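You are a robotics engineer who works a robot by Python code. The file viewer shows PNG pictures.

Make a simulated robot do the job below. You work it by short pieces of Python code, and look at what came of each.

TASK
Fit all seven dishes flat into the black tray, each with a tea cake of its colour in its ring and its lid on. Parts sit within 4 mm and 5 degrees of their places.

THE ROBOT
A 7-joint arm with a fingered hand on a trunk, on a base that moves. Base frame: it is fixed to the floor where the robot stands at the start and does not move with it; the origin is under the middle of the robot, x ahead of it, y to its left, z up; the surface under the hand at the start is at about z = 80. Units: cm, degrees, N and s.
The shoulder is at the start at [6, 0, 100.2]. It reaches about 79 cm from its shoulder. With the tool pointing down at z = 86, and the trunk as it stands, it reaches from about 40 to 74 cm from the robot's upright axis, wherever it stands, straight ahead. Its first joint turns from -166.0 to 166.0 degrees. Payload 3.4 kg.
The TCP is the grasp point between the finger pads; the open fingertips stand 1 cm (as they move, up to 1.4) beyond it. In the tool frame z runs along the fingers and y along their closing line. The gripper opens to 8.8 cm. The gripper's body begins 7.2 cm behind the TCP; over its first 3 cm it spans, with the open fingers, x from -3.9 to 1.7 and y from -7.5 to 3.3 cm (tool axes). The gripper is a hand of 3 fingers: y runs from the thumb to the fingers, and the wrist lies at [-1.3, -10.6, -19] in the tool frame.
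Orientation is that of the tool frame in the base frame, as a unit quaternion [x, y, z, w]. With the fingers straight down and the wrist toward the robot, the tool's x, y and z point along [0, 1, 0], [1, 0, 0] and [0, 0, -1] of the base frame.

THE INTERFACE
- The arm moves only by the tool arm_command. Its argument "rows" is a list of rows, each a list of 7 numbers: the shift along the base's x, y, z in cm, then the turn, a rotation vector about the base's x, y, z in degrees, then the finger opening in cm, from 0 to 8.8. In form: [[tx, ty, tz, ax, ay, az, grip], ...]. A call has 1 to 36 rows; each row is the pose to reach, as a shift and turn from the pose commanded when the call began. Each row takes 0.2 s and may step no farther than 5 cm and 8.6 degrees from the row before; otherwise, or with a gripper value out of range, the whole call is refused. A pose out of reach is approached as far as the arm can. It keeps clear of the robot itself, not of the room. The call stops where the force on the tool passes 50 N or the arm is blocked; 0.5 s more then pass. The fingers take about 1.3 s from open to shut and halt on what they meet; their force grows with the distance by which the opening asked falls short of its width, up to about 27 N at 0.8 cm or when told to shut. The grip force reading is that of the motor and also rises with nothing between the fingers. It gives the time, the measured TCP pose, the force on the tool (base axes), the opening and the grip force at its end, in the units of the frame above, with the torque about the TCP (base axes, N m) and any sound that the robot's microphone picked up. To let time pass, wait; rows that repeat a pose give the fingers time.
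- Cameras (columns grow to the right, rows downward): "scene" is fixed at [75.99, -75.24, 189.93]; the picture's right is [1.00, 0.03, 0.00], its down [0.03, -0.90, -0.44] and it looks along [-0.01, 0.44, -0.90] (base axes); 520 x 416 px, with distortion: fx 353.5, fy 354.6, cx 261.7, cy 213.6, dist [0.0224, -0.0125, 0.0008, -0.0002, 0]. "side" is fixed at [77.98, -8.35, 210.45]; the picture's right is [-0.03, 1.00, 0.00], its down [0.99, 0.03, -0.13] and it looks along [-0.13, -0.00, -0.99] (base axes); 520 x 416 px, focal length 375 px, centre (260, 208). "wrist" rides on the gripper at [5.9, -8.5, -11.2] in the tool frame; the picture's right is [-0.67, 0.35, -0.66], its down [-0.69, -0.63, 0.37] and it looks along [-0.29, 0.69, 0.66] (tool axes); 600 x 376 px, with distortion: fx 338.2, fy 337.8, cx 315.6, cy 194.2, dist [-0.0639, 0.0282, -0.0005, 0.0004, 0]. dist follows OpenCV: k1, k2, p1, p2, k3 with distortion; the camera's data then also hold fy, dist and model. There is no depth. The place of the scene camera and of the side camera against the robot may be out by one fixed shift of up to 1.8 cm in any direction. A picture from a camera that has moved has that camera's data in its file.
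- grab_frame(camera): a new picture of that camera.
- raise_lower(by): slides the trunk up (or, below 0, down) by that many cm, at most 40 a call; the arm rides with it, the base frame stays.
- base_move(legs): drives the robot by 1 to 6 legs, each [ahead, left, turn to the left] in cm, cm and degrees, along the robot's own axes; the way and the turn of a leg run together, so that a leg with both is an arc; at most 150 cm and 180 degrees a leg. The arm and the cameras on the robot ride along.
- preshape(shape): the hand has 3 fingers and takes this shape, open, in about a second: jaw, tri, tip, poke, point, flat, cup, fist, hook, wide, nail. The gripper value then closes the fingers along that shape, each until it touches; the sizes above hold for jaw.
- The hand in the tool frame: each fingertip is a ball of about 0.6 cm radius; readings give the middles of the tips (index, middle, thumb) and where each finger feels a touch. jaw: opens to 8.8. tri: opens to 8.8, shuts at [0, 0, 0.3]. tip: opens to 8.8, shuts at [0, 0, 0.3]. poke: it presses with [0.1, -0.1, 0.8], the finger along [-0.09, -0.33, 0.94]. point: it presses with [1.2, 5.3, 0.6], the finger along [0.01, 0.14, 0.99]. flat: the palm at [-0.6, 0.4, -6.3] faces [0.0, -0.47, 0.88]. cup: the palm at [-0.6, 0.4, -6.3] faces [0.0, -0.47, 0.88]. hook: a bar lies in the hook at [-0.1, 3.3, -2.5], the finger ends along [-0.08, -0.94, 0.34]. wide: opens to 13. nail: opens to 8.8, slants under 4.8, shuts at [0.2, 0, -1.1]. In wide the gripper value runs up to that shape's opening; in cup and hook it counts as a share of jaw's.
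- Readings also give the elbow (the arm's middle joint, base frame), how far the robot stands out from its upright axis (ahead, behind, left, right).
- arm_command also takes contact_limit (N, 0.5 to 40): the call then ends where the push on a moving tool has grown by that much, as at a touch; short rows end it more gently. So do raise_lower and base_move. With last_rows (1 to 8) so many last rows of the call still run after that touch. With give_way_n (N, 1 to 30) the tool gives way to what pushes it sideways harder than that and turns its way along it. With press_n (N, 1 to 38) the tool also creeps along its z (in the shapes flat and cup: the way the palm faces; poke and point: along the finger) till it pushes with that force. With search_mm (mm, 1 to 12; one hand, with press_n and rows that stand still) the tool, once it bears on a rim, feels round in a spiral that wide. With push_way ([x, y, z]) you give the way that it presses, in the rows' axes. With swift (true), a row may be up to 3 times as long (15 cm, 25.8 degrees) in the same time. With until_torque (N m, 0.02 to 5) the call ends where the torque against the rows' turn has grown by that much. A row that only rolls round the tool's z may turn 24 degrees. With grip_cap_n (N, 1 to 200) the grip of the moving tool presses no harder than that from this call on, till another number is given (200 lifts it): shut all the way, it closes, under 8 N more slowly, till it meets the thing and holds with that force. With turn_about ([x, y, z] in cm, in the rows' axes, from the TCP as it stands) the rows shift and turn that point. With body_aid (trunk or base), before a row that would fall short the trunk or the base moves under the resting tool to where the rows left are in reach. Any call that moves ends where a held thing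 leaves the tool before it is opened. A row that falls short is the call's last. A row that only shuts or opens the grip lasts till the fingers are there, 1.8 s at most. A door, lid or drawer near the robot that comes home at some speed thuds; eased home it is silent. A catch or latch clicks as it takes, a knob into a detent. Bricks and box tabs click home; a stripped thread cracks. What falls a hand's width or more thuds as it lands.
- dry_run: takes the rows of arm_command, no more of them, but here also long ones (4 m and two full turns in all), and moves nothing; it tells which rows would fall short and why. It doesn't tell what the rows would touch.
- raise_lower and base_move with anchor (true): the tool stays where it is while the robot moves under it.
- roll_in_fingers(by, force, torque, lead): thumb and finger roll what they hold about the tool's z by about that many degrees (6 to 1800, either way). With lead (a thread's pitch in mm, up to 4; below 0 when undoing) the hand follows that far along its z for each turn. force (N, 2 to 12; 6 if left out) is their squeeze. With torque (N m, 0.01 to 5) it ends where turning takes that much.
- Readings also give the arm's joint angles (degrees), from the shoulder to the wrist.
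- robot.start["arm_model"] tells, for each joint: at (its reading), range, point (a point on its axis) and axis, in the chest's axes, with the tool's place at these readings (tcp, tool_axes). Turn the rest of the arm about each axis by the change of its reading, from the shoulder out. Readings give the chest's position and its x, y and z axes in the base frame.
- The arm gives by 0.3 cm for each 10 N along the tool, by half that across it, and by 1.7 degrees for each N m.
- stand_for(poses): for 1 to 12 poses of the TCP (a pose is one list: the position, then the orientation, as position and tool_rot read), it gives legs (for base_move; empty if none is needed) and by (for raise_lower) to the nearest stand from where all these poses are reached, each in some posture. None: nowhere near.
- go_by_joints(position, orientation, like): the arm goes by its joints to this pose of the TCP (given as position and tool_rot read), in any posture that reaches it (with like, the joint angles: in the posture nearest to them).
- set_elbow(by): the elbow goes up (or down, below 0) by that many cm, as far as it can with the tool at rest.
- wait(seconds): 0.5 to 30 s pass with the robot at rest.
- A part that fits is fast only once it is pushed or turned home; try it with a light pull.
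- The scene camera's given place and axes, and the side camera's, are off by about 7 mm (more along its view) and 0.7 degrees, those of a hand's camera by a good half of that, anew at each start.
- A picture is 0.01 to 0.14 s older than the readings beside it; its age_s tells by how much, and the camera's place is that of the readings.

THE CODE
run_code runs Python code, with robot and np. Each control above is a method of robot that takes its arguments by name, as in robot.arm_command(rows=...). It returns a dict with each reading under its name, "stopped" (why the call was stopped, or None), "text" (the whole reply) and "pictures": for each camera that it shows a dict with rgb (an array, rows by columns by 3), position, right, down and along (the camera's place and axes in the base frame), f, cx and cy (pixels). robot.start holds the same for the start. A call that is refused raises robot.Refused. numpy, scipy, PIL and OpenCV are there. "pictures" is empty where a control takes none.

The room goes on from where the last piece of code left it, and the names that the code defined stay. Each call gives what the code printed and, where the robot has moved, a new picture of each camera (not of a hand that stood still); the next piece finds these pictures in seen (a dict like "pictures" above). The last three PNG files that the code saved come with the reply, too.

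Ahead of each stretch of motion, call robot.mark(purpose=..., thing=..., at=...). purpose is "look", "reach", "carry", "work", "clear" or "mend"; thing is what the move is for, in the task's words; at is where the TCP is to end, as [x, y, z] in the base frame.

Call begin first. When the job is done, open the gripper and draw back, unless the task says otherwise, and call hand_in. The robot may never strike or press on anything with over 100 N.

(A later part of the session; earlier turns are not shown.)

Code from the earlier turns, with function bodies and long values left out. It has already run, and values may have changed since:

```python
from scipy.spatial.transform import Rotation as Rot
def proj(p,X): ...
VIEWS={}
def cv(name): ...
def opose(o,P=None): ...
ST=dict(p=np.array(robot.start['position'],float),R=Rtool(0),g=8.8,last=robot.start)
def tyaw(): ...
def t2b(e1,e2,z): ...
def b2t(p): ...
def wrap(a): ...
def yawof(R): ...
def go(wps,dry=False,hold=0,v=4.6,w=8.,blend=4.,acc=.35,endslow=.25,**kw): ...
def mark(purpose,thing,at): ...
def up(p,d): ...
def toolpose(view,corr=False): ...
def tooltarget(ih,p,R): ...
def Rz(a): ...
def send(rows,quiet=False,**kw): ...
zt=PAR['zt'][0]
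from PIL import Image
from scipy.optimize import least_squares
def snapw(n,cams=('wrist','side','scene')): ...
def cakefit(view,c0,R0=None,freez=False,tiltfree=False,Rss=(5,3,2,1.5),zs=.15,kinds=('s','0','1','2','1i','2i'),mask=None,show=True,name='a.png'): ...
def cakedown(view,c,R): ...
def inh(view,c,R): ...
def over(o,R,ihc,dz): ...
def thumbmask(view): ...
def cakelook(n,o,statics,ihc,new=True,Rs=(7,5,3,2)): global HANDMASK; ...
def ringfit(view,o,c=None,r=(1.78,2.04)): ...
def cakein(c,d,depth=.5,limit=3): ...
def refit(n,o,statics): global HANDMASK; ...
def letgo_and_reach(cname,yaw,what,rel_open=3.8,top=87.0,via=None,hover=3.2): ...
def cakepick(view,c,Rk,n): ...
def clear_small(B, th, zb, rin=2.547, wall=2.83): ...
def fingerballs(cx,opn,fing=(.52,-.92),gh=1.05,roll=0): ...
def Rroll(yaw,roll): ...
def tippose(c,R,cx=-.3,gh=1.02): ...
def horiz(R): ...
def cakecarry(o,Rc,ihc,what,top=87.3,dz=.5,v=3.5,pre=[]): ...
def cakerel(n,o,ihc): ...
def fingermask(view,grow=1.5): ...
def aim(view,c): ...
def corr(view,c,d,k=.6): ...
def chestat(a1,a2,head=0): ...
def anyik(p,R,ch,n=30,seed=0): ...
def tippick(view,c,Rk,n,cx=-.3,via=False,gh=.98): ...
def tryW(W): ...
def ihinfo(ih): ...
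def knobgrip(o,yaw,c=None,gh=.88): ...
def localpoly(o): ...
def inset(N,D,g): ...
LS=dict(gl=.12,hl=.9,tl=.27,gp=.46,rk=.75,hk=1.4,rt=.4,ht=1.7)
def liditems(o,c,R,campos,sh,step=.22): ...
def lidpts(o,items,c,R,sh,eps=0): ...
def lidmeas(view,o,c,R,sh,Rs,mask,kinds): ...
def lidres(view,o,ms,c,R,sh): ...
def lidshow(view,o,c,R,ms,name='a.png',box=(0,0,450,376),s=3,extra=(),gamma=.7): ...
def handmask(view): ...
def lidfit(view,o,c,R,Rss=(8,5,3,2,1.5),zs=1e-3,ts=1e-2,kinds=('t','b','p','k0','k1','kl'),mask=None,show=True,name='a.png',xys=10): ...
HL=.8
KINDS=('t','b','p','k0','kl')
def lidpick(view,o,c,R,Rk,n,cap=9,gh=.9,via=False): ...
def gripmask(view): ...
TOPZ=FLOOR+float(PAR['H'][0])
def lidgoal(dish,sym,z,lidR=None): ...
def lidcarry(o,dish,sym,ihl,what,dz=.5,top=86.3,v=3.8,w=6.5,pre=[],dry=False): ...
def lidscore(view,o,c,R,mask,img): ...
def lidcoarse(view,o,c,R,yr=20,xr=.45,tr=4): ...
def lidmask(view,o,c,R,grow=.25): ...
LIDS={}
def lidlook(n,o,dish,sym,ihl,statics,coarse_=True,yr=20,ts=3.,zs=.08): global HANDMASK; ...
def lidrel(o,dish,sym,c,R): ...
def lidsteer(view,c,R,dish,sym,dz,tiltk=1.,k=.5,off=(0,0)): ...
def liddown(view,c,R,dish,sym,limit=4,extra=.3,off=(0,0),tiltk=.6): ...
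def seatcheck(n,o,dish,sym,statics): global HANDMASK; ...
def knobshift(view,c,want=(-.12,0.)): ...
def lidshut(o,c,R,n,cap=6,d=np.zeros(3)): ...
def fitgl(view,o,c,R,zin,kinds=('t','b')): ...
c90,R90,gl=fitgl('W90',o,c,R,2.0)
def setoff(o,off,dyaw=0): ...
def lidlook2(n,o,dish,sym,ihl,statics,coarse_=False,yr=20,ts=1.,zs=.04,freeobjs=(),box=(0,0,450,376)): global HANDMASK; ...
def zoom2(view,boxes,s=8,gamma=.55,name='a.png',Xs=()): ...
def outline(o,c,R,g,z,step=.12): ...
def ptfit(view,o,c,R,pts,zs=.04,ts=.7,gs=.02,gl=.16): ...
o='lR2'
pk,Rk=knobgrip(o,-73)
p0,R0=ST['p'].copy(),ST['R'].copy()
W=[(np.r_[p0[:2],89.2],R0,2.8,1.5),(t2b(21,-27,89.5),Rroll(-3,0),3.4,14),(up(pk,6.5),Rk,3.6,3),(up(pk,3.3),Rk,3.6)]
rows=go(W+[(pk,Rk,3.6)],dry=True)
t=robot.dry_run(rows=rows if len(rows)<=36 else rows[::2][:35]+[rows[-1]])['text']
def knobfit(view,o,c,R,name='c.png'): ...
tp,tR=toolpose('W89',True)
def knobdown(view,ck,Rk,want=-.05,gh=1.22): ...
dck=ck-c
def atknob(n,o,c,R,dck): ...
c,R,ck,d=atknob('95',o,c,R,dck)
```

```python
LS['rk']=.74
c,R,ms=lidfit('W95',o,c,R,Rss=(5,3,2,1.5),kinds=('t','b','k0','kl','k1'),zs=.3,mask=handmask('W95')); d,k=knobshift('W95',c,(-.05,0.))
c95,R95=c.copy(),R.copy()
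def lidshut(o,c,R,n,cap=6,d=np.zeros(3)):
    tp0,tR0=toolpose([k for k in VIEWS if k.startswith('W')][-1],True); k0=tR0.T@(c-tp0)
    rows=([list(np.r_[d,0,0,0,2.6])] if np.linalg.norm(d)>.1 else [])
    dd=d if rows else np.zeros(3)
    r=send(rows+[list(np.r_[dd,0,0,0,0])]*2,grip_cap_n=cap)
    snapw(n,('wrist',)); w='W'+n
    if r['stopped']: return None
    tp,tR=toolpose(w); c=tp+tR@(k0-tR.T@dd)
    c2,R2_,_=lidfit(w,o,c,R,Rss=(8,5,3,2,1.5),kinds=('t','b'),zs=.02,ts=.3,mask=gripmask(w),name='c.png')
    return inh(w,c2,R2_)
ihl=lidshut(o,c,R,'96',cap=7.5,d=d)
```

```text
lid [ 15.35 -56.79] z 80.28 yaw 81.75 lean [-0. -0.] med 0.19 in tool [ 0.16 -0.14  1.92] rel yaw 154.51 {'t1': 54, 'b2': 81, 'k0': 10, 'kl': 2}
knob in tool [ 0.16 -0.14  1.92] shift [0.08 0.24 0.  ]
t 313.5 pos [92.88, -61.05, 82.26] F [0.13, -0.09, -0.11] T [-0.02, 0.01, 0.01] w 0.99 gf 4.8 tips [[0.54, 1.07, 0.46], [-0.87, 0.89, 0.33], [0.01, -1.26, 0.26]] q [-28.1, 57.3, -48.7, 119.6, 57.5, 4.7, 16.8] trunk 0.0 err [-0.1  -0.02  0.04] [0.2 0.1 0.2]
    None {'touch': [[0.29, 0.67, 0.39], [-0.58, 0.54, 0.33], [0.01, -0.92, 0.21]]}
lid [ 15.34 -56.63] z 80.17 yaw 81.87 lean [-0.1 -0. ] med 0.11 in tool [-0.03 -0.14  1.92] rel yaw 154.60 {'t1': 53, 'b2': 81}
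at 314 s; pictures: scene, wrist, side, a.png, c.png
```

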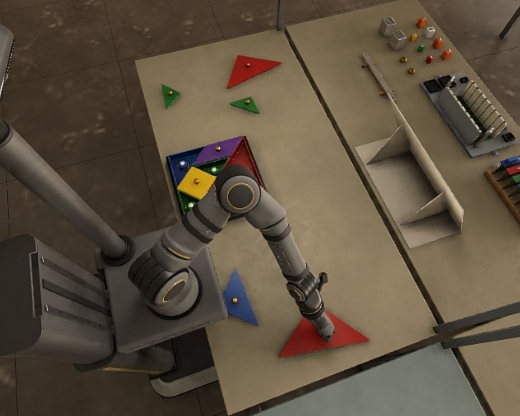

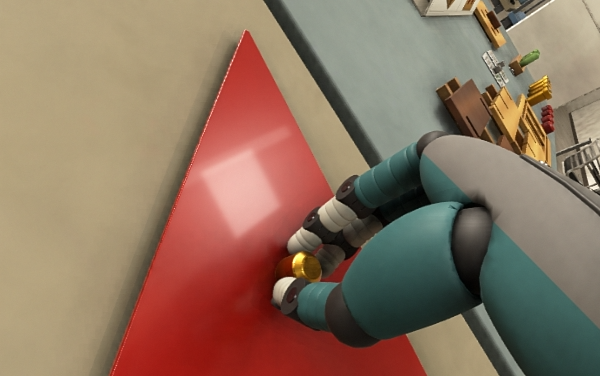

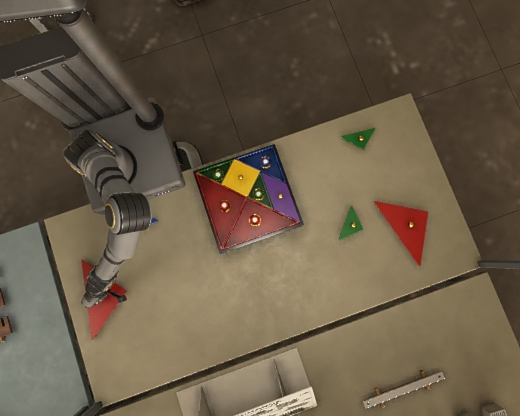

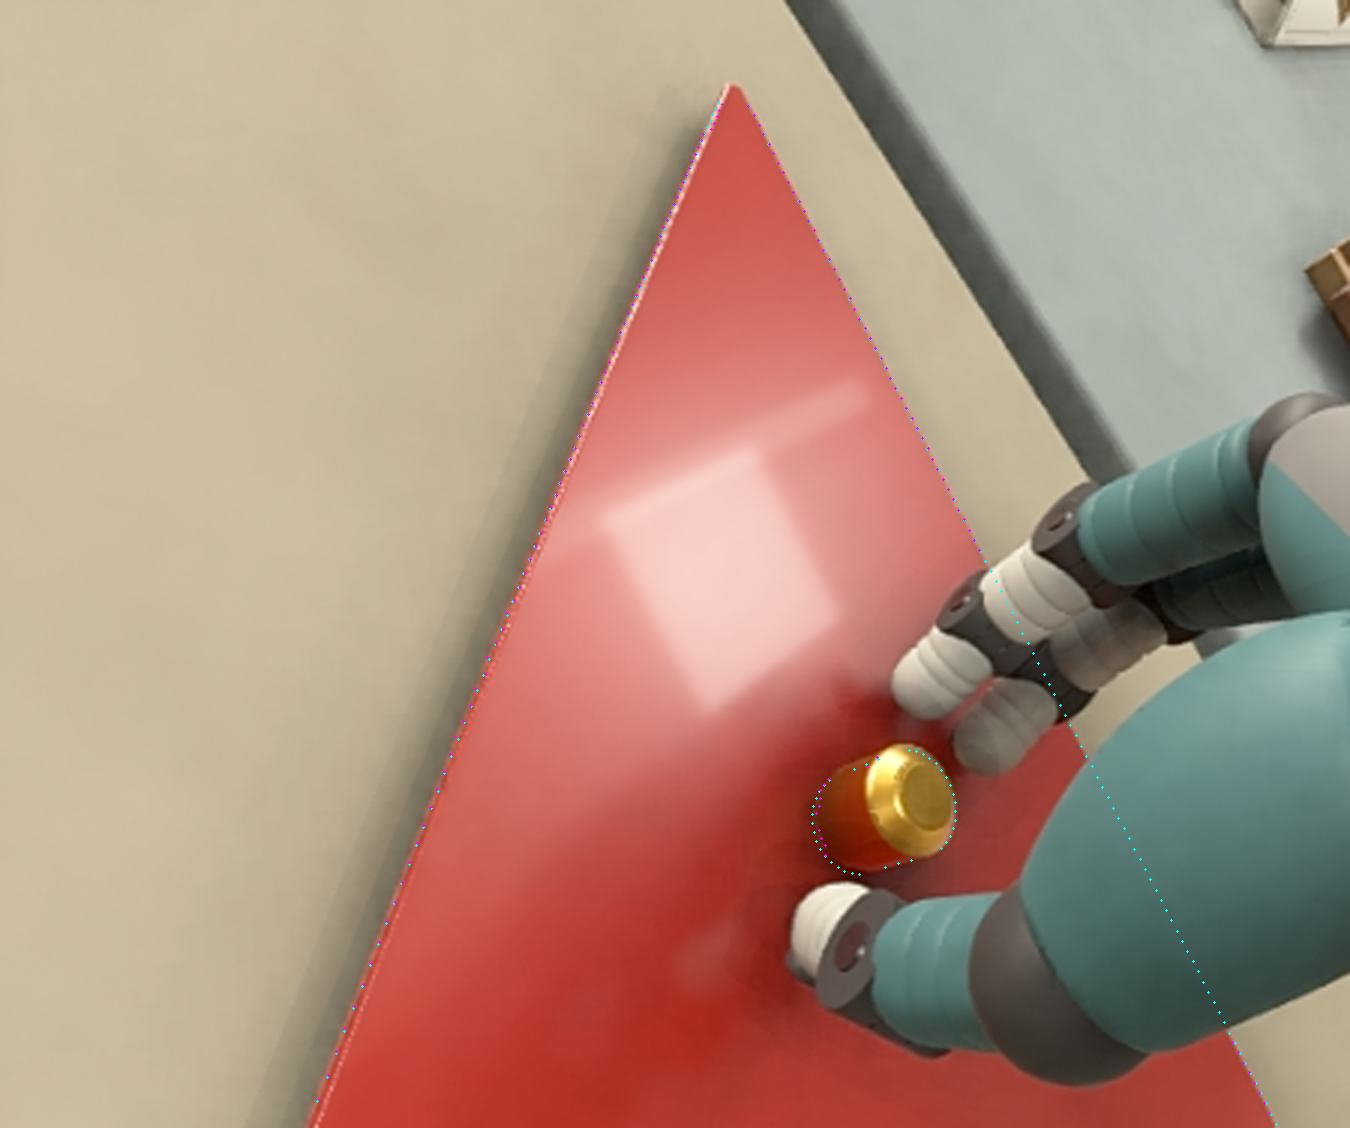

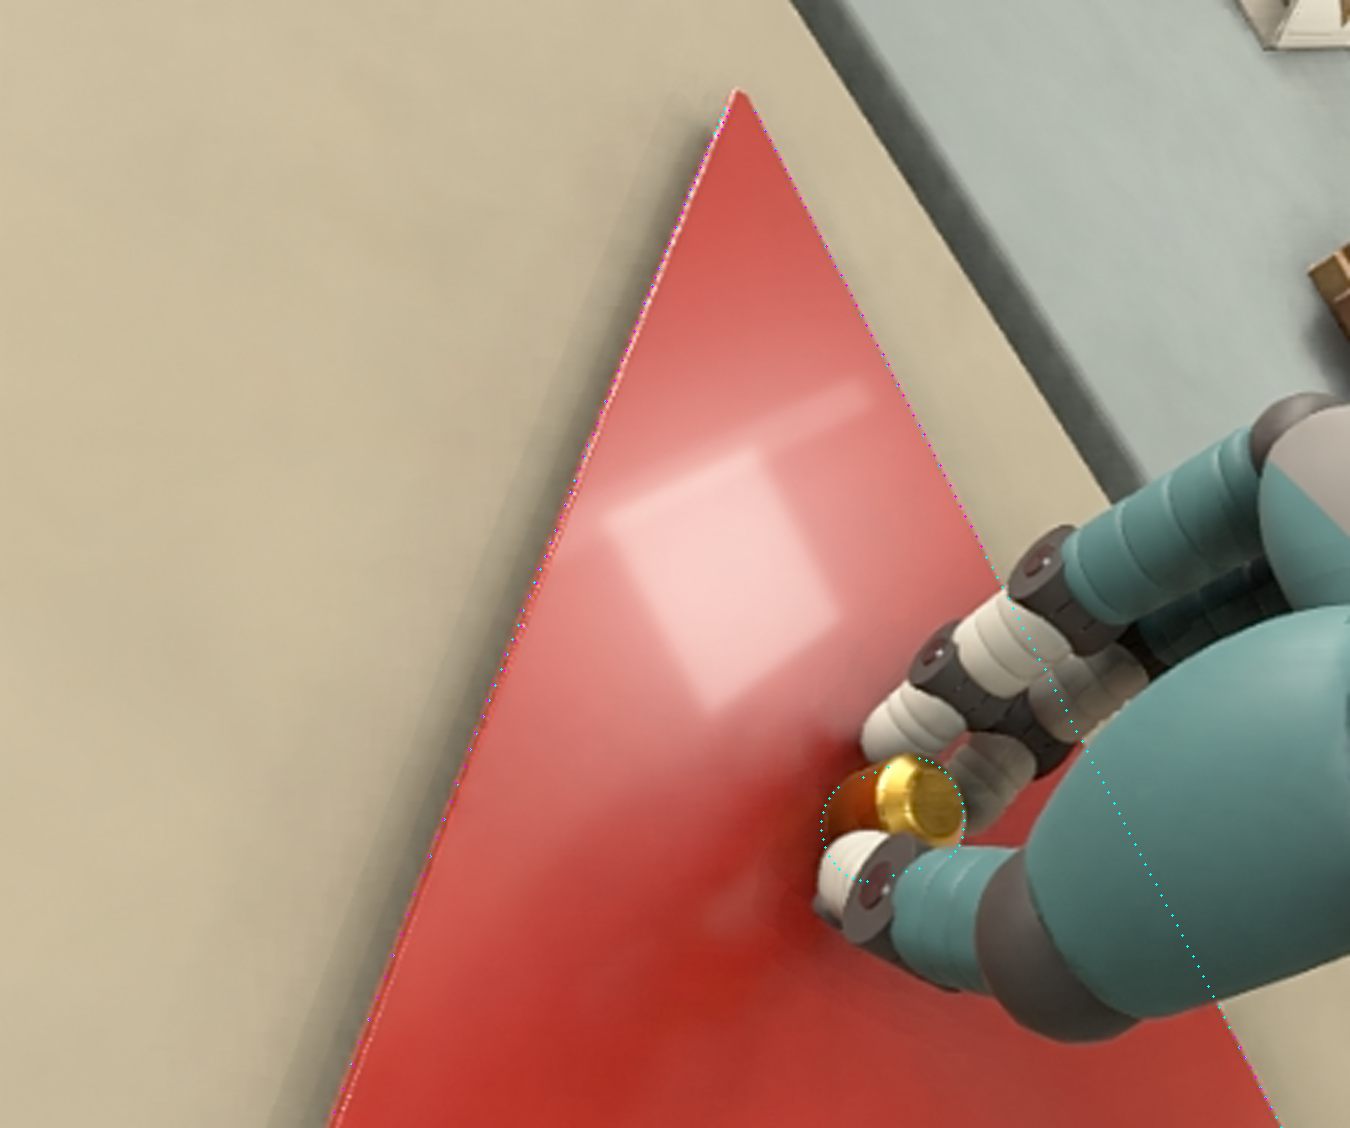

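```python
dish,sym='R2@t',0
pt,Rt=lidgoal(dish,sym,TOPZ+.6); ph,Rh=tooltarget(ihl,pt,Rt); print(b2t(ph[:2]),wrap(yawof(Rh)-tyaw()))
p0,R0=ST['p'].copy(),ST['R'].copy(); zt_=87.3+ihl[0][2]
mid=(t2b(22,-27,zt_),Rroll(-12,0),0)
W1=[(np.r_[p0[:2],zt_-2],R0,0,3),mid]; W2=[(np.r_[ph[:2],zt_],Rh,0,1.5),(ph,Rh,0)]
t=robot.dry_run(rows=go(W1+W2+[(up(ph,-1.2),Rh,0)],dry=True,v=3.8,w=6.5))['text']; assert 'every row' in t
mark('carry','lid of a large red dish',up(ph,-1.15))
r=go(W1,v=3.8,w=6.5,hold=0); snapw('97',('wrist',))
tp,tR=toolpose('W97'); c,R=tp+tR@ihl[0],tR@ihl[1]
c,R,ms=lidfit('W97',o,c,R,Rss=(12,8,5,3,2,1.5),kinds=('t','b'),zs=.02,ts=3,mask=gripmask('W97'))
```

```text
[ 8.16138403 -0.03766813] 25.814706491378928
22 every row is in reach
t 316.7 pos [88.42, -30.94, 89.11] F [0.6, -0.5, -0.6] T [-0.04, 0.02, -0.01] w 0.92 gf 7.0 tips [[0.54, 1.07, 0.46], [-0.96, 0.74, 0.28], [0.01, -1.26, 0.26]] q [-56.2, 35.1, -41.1, 122.3, 38.9, -0.5, 0.0] trunk 0.0 err [ 0.01  0.07 -0.11] [-0.3 -0.2  0. ]
    None {'touch': [[0.34, 0.65, 0.41], [-0.7, 0.6, 0.29], [-0.03, -0.77, 0.2]]}
lid [ 20.31 -27.29] z 87.13 yaw 144.48 lean [-0.3 -3.9] med 0.19 in tool [-0.52 -1.42  1.92] rel yaw 156.55 {'t1': 48, 'b2': 73}
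at 317 s; pictures: scene, wrist, side, a.png
```

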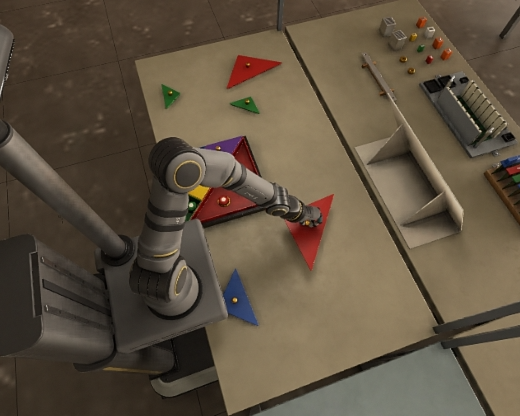

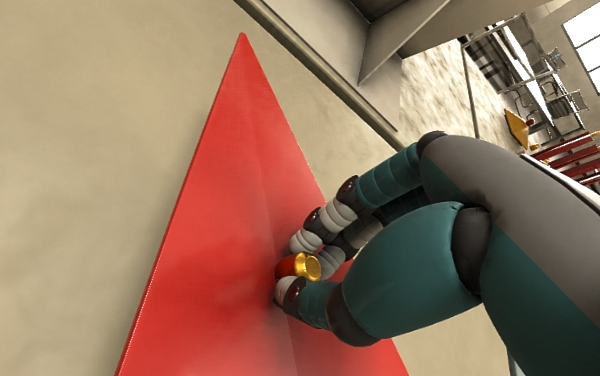

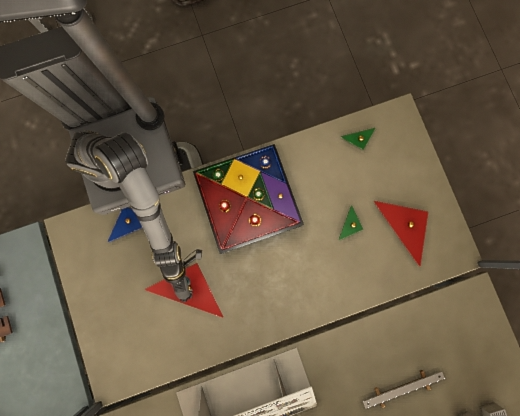

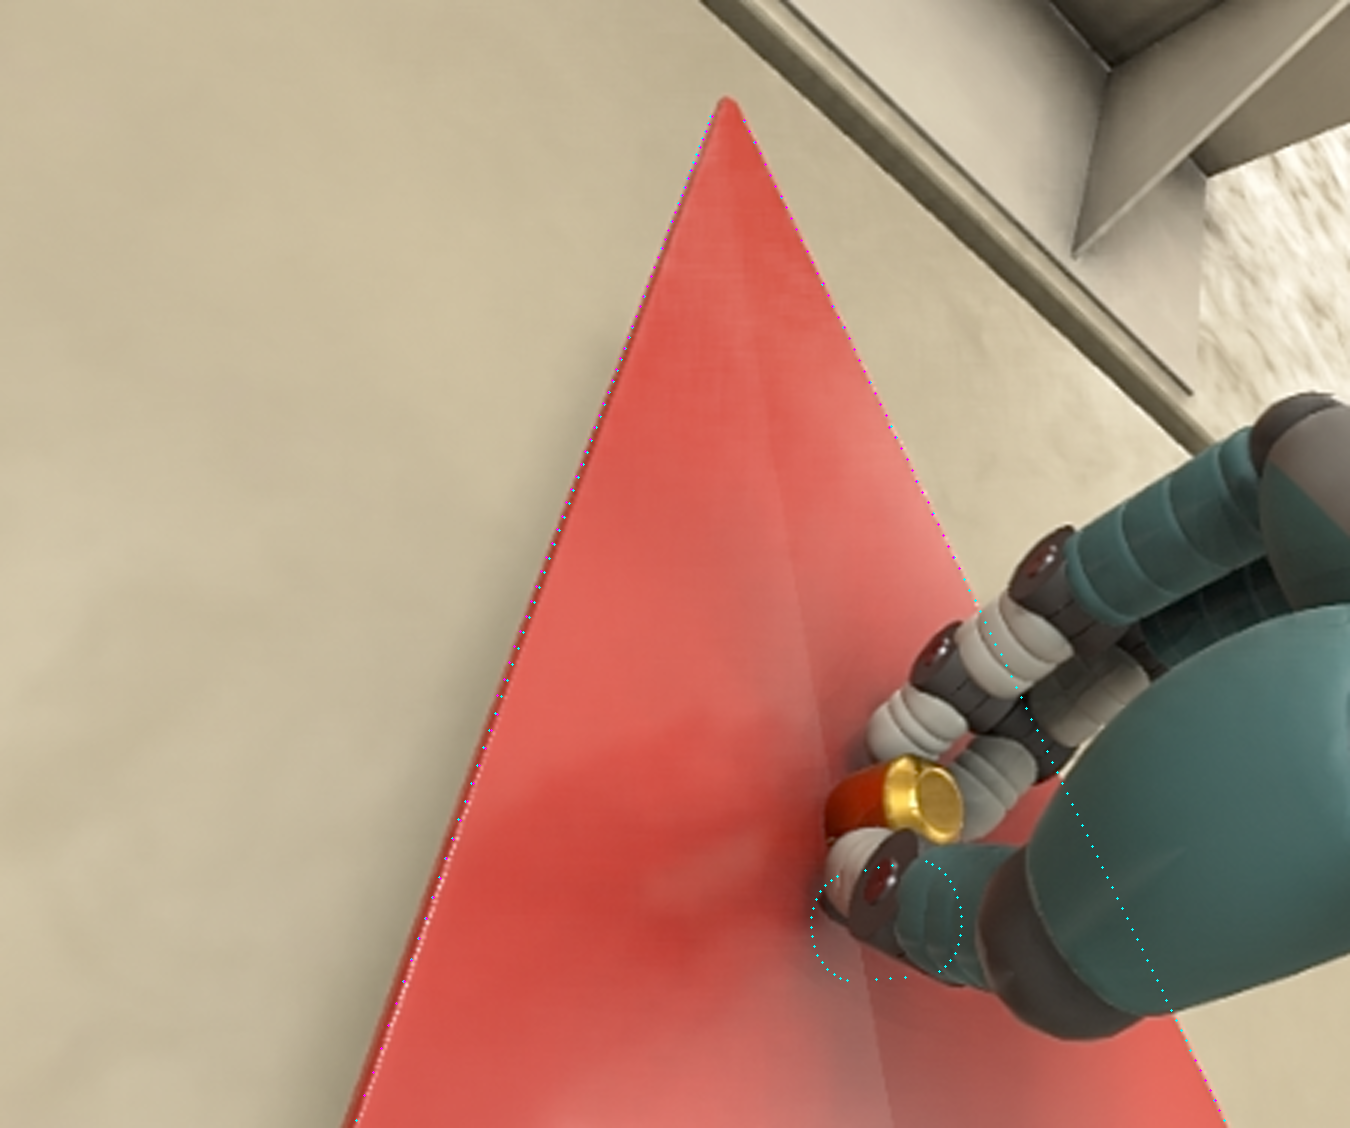

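```python
zoom2('W97',[(205,15,285,85),(140,180,220,250),(95,306,175,376),(260,230,340,300)],gamma=.8)
zoom2('W96',[(205,15,285,85),(140,180,220,250),(95,306,175,376),(260,230,340,300)],gamma=.8,name='b.png')
```

```text
at 317 s; pictures: a.png, b.png
```

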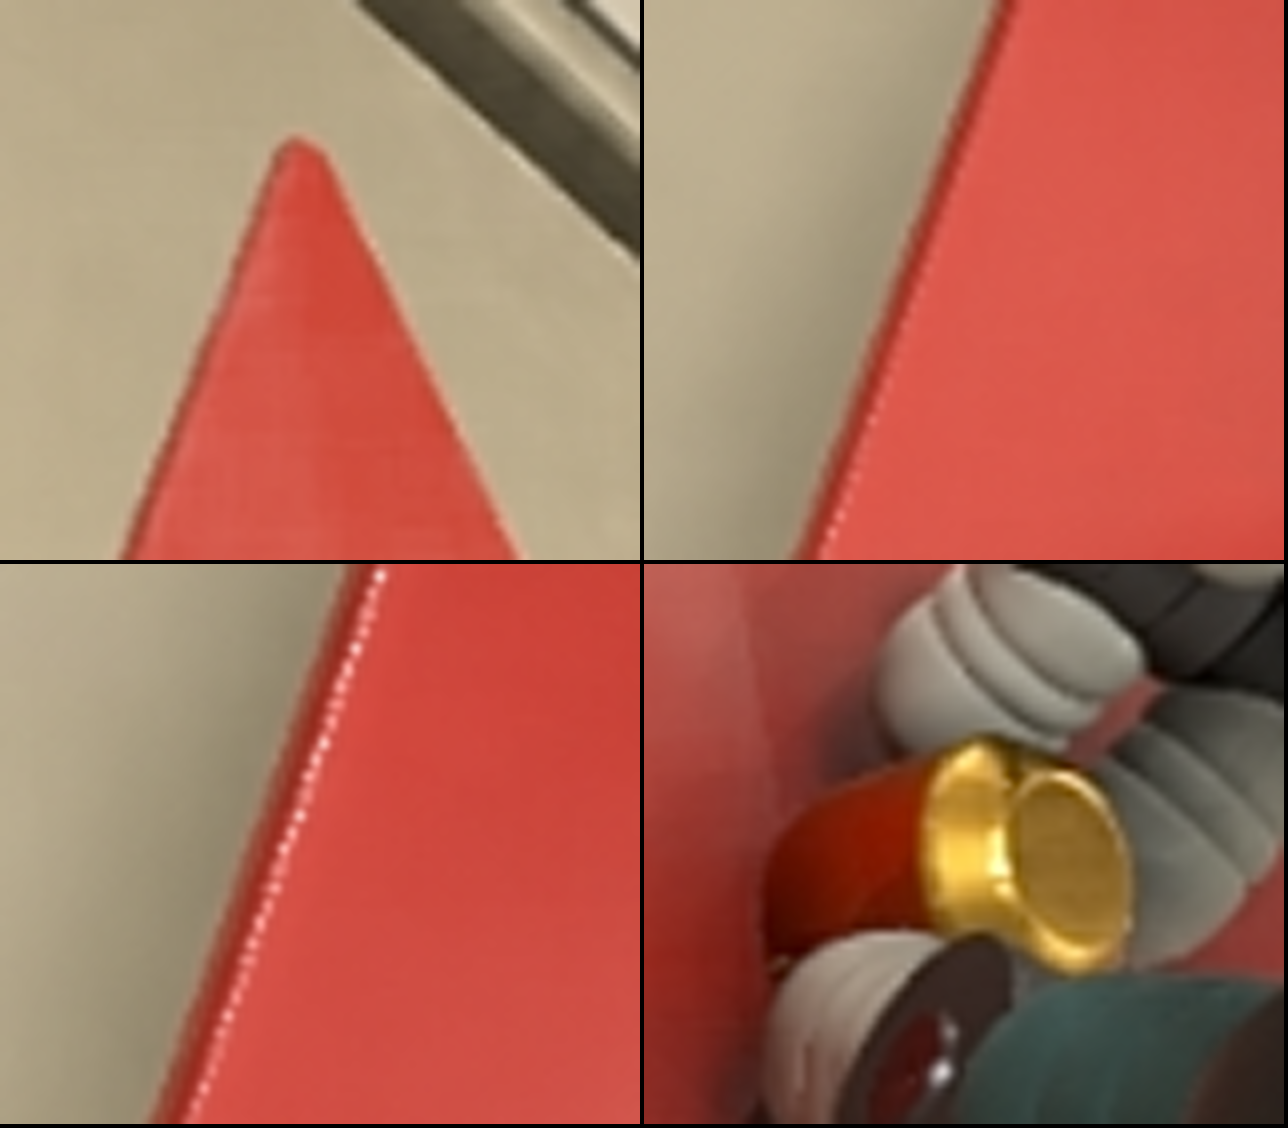

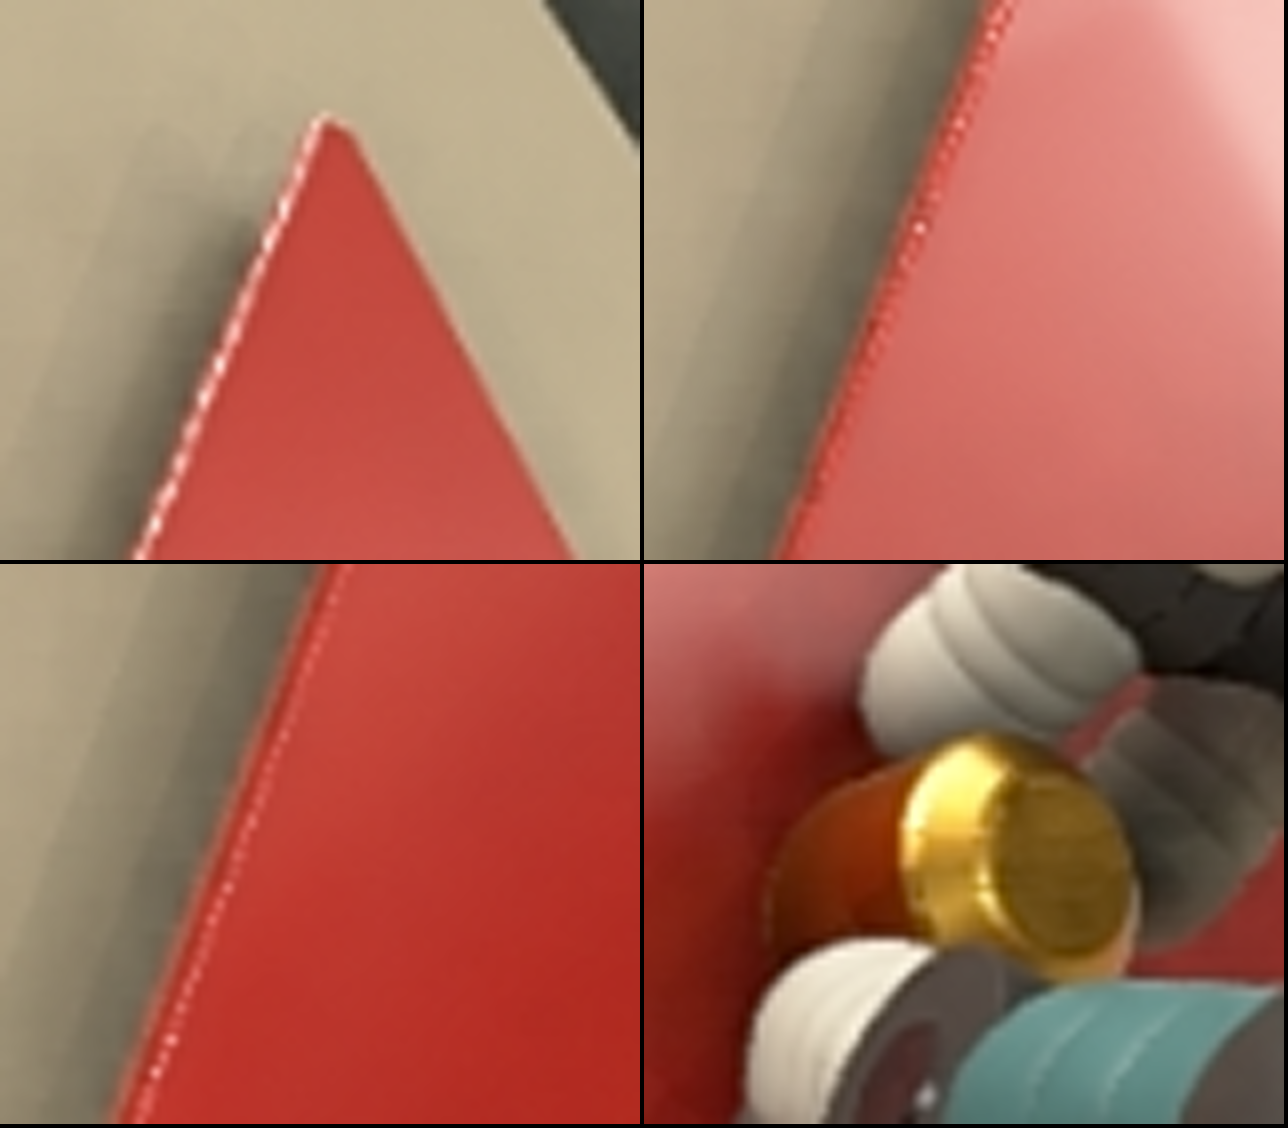

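```python
def holdfit(view,o,ih0,ktop=None,Rss=(12,8,5,3,2,1.5),st=.06,sr=10,kinds=('t','b'),mask=None,name='a.png',x0=None,ZG=1.65,show=True):
    tp,tR=toolpose(view,True); c0,R0=tp+tR@ih0[0],tR@ih0[1]; G=c0+R0@np.array([0,0,ZG]); v=cv(view); mask=gripmask(view) if mask is None else mask
    def pose(x):
        R=Rot.from_rotvec(np.radians(x[3:6])).as_matrix()@R0; return G+x[:3]-R@np.array([0,0,ZG]),R
    x=np.zeros(6) if x0 is None else np.array(x0,float)
    for Rs in Rss:
        ms=lidmeas(view,o,*pose(x),LS,Rs,mask,kinds)
        def F(x):
            c,R=pose(x); r=lidres(view,o,ms,c,R,LS); r=np.sign(r)*np.sqrt(2*.3**2*(np.sqrt(1+(r/.3)**2)-1))/.3*.35
            k=(proj(v,(c+R@np.array([0,0,HL+LS['ht']]))[None])[0]-ktop)/.4 if ktop is not None else []
            return np.r_[r,k,x[:3]/st,x[3:]/sr]
        sol=least_squares(F,x); x=sol.x
    c,R=pose(x); cov=np.linalg.inv(sol.jac.T@sol.jac)
    if show:
        print('shift',(tR.T@x[:3]).round(2),'turn(tool)',(tR.T@x[3:]).round(1),'sd',np.sqrt(np.diag(cov)).round(2),'lean',np.degrees(R[:2,2]).round(1),'med',np.median(np.abs(lidres(view,o,ms,c,R,LS))).round(2),'in tool',(tR.T@(c-tp)).round(2),len(ms))
        ring=c+np.array([[.42*np.cos(a),.42*np.sin(a),HL+LS['ht']] for a in np.linspace(0,6.28,24)])@R.T
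        lidshow(view,o,c,R,ms,name,extra=[ring])
    return c,R
tp,tR=toolpose('W96'); print(proj(cv('W96'),(tp+tR@(ihl[0]+ihl[1]@np.array([0,0,HL+LS['ht']])))[None]))
c,R=holdfit('W96',o,ihl,ktop=np.array([312.1,267.5]),Rss=(3,2,1.5),sr=.2,st=.2,name='b.png'); ih96=inh('W96',c,R)
c,R=holdfit('W97',o,ih96,ktop=np.array([312.5,266.75])); ih97=inh('W97',c,R)
```

```text
[[311.72504401 268.41961593]]
shift [0.01 0.04 0.  ] turn(tool) [0.1 0.  0. ] sd [0.02 0.02 0.03 0.15 0.1  0.06] lean [-0.  -0.1] med 0.11 in tool [-0.01 -0.11  1.93] 135
shift [-0.04  0.08  0.11] turn(tool) [ 5.5  5.2 -0.3] sd [0.02 0.01 0.03 0.12 0.2  0.1 ] lean [ 6.1 -4.3] med 0.21 in tool [ 0.1  -0.19  2.02] 134
at 317 s; pictures: b.png, a.png
```

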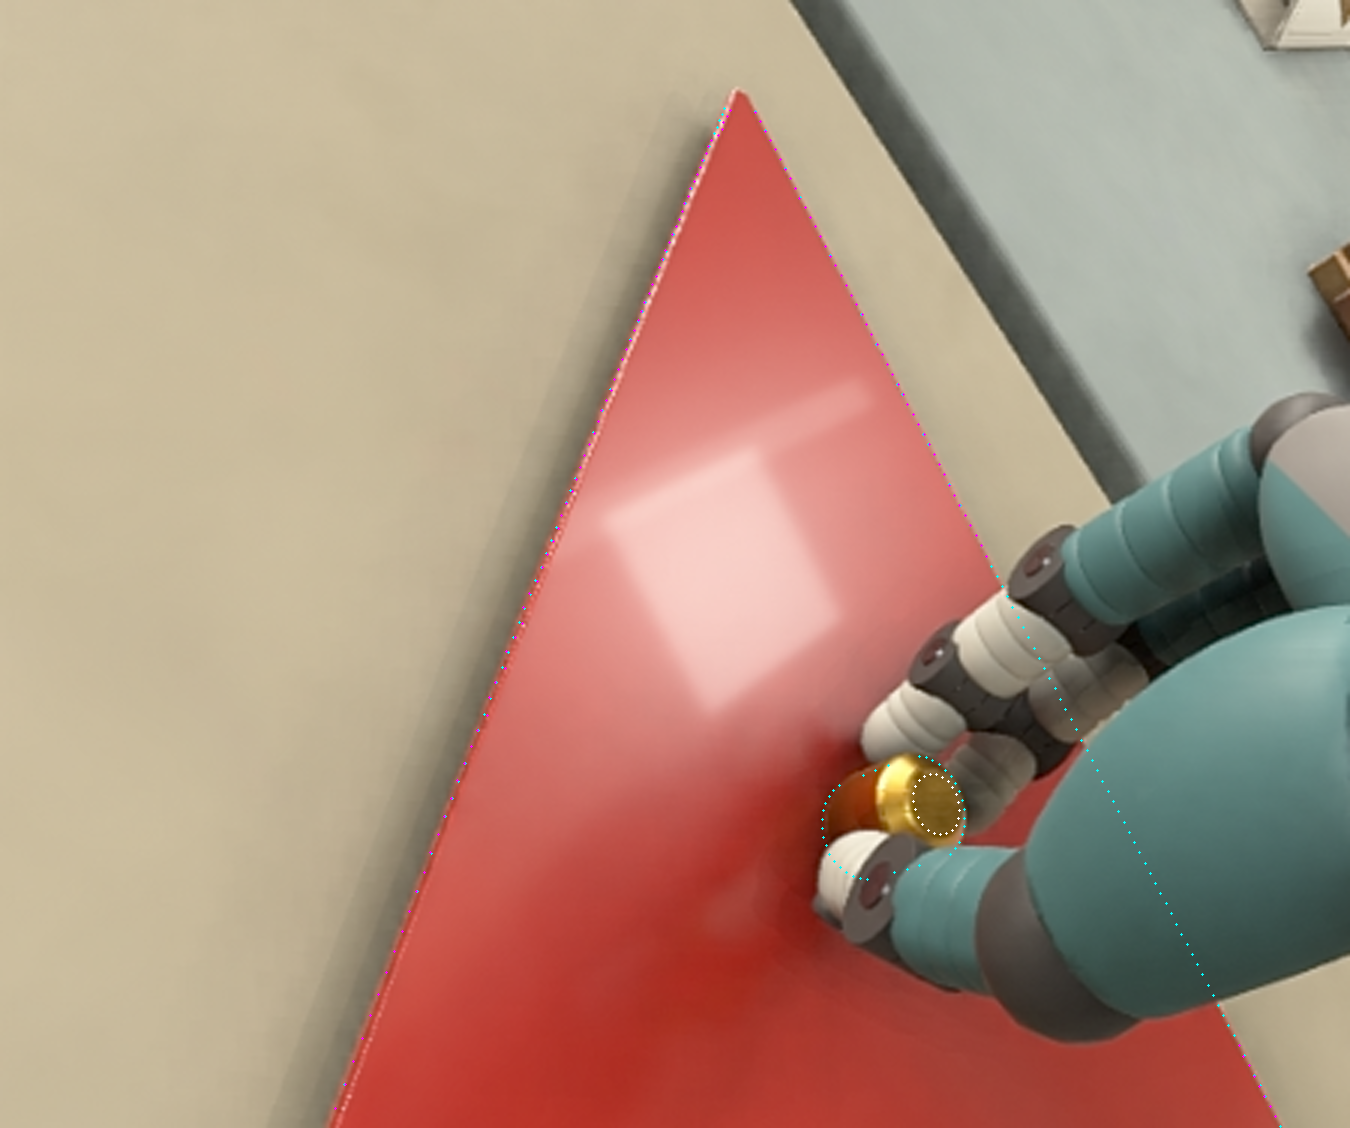

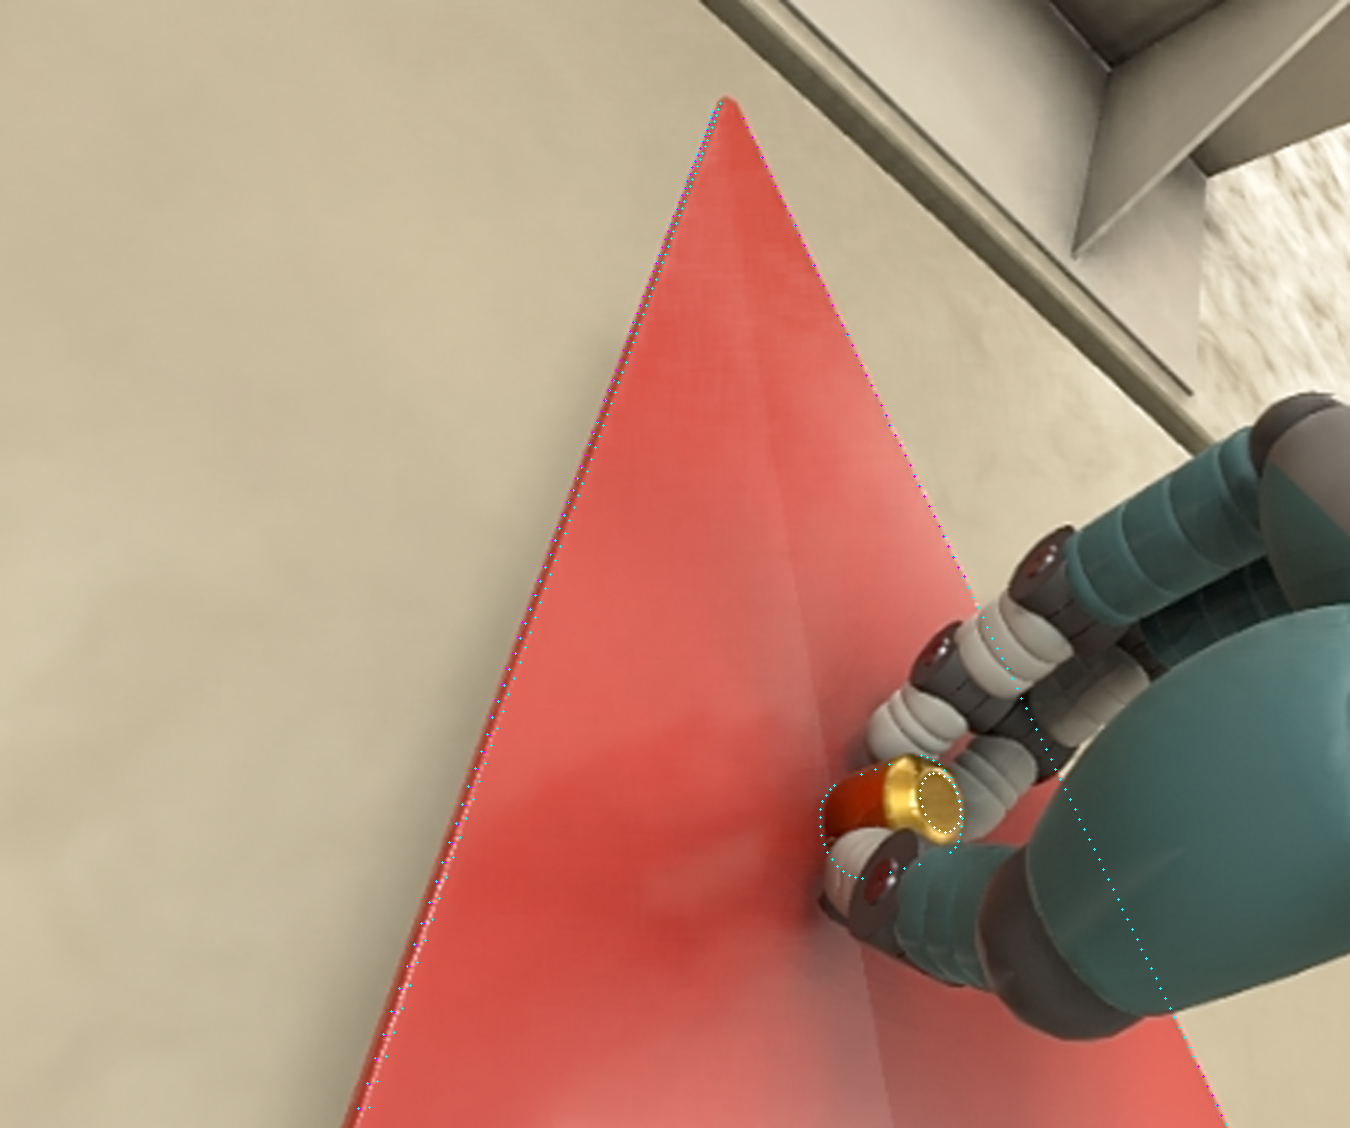

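```python
snapw('98',('wrist',))
c,R=holdfit('W98',o,ih97,ktop=np.array([312.5,266.75]),Rss=(8,5,3,2,1.5)); ih98=inh('W98',c,R)
d=np.abs(VIEWS['W98']['rgb'].astype(float)-VIEWS['W97']['rgb']).mean(2); print(d.mean(),d.max())
Image.fromarray(np.clip(d*8,0,255).astype(np.uint8)).save('b.png')
```

```text
shift [-0.01  0.03  0.05] turn(tool) [-0.2 -0.  -0.1] sd [0.02 0.01 0.03 0.12 0.2  0.08] lean [ 5.9 -4.3] med 0.2 in tool [ 0.08 -0.15  2.07] 134
2.0362556599395187 5.666666666666667
at 317 s; pictures: a.png, b.png
```

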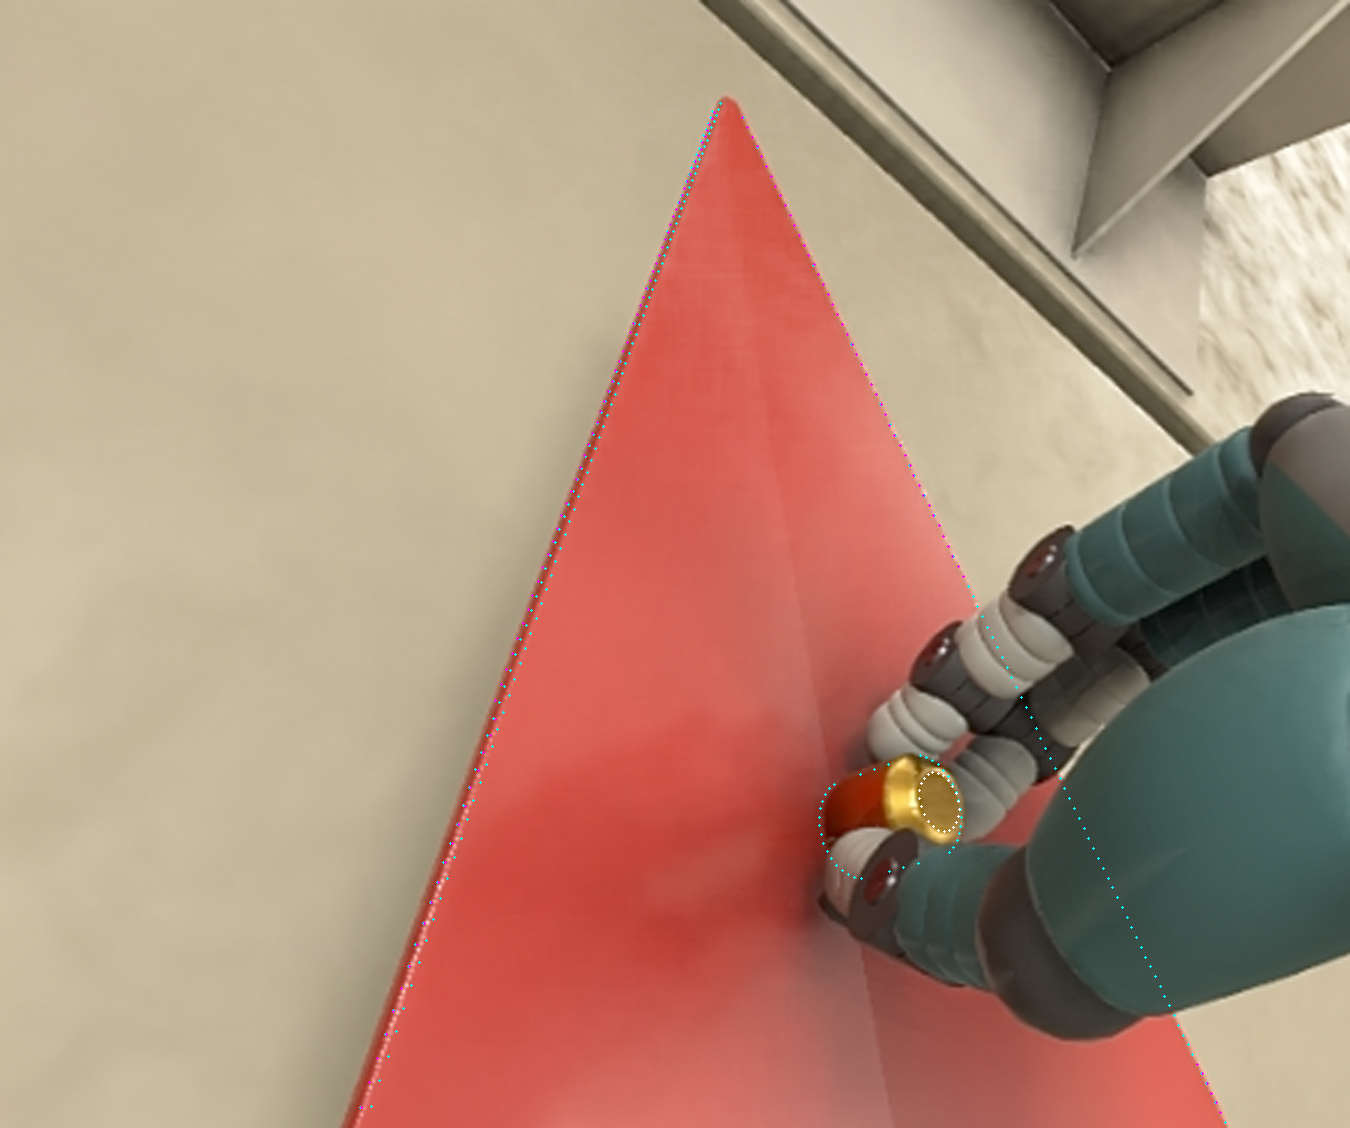

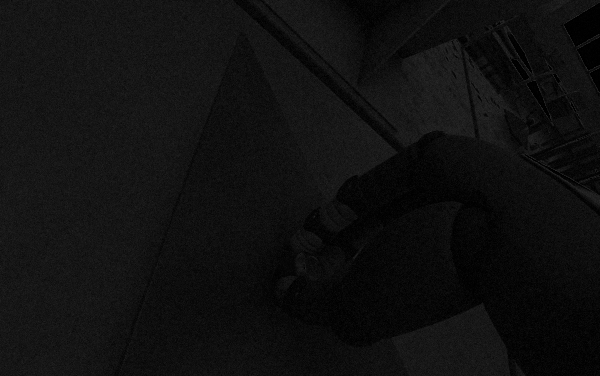

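```python
ihl=ih97
pt,Rt=lidgoal(dish,sym,TOPZ+.9); ph,Rh=tooltarget(ihl,pt,Rt); print(b2t(ph[:2]),wrap(yawof(Rh)-tyaw()))
W2=[(np.r_[t2b(12,-6,0)[:2],ST['p'][2]],Rz(-5)@Rh,0,4),(up(ph,1.2),Rh,0,1.),(ph,Rh,0)]
t=robot.dry_run(rows=go(W2+[(up(ph,-1.6),Rh,0)],dry=True,v=3,w=5))['text']; assert 'every row' in t
r=go(W2,v=3,w=5,hold=2); snapw('99',('wrist',))
c,R=holdfit('W99',o,ihl,ktop=np.array([312.5,266.75]),Rss=(8,5,3,2,1.5))
zoom2('W99',[(205,15,285,85),(140,180,220,250),(95,306,175,376),(260,230,340,300)],gamma=.7,name='b.png',Xs=[(outline(o,c,R,LS['gl'],.8,.2),(0,255,255))])
```

```text
[ 7.99881977 -0.04737327] 25.777464256821418
14 every row is in reach
t 320.7 pos [65.72, -10.91, 87.45] F [0.11, 0.03, -1.38] T [-0.01, -0.01, -0.03] w 0.92 gf 7.5 tips [[0.48, 0.86, 0.41], [-0.96, 0.74, 0.28], [0.01, -1.26, 0.26]] q [-104.3, 49.6, -48.9, 115.2, 46.3, 0.5, 3.1] trunk 0.0 err [ 0.07 -0.01  0.07] [-0.   0.1 -0. ]
    None {'touch': [[0.3, 0.63, 0.21], [-0.56, 0.5, 0.23], [-0.06, -0.91, 0.3]]}
shift [-0.02  0.06  0.08] turn(tool) [-0.   1.7 -1.5] sd [0.02 0.02 0.03 0.13 0.19 0.1 ] lean [ 1.3 -0.8] med 0.22 in tool [ 0.12 -0.13  2.1 ] 132
at 321 s; pictures: scene, wrist, side, a.png, b.png
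```

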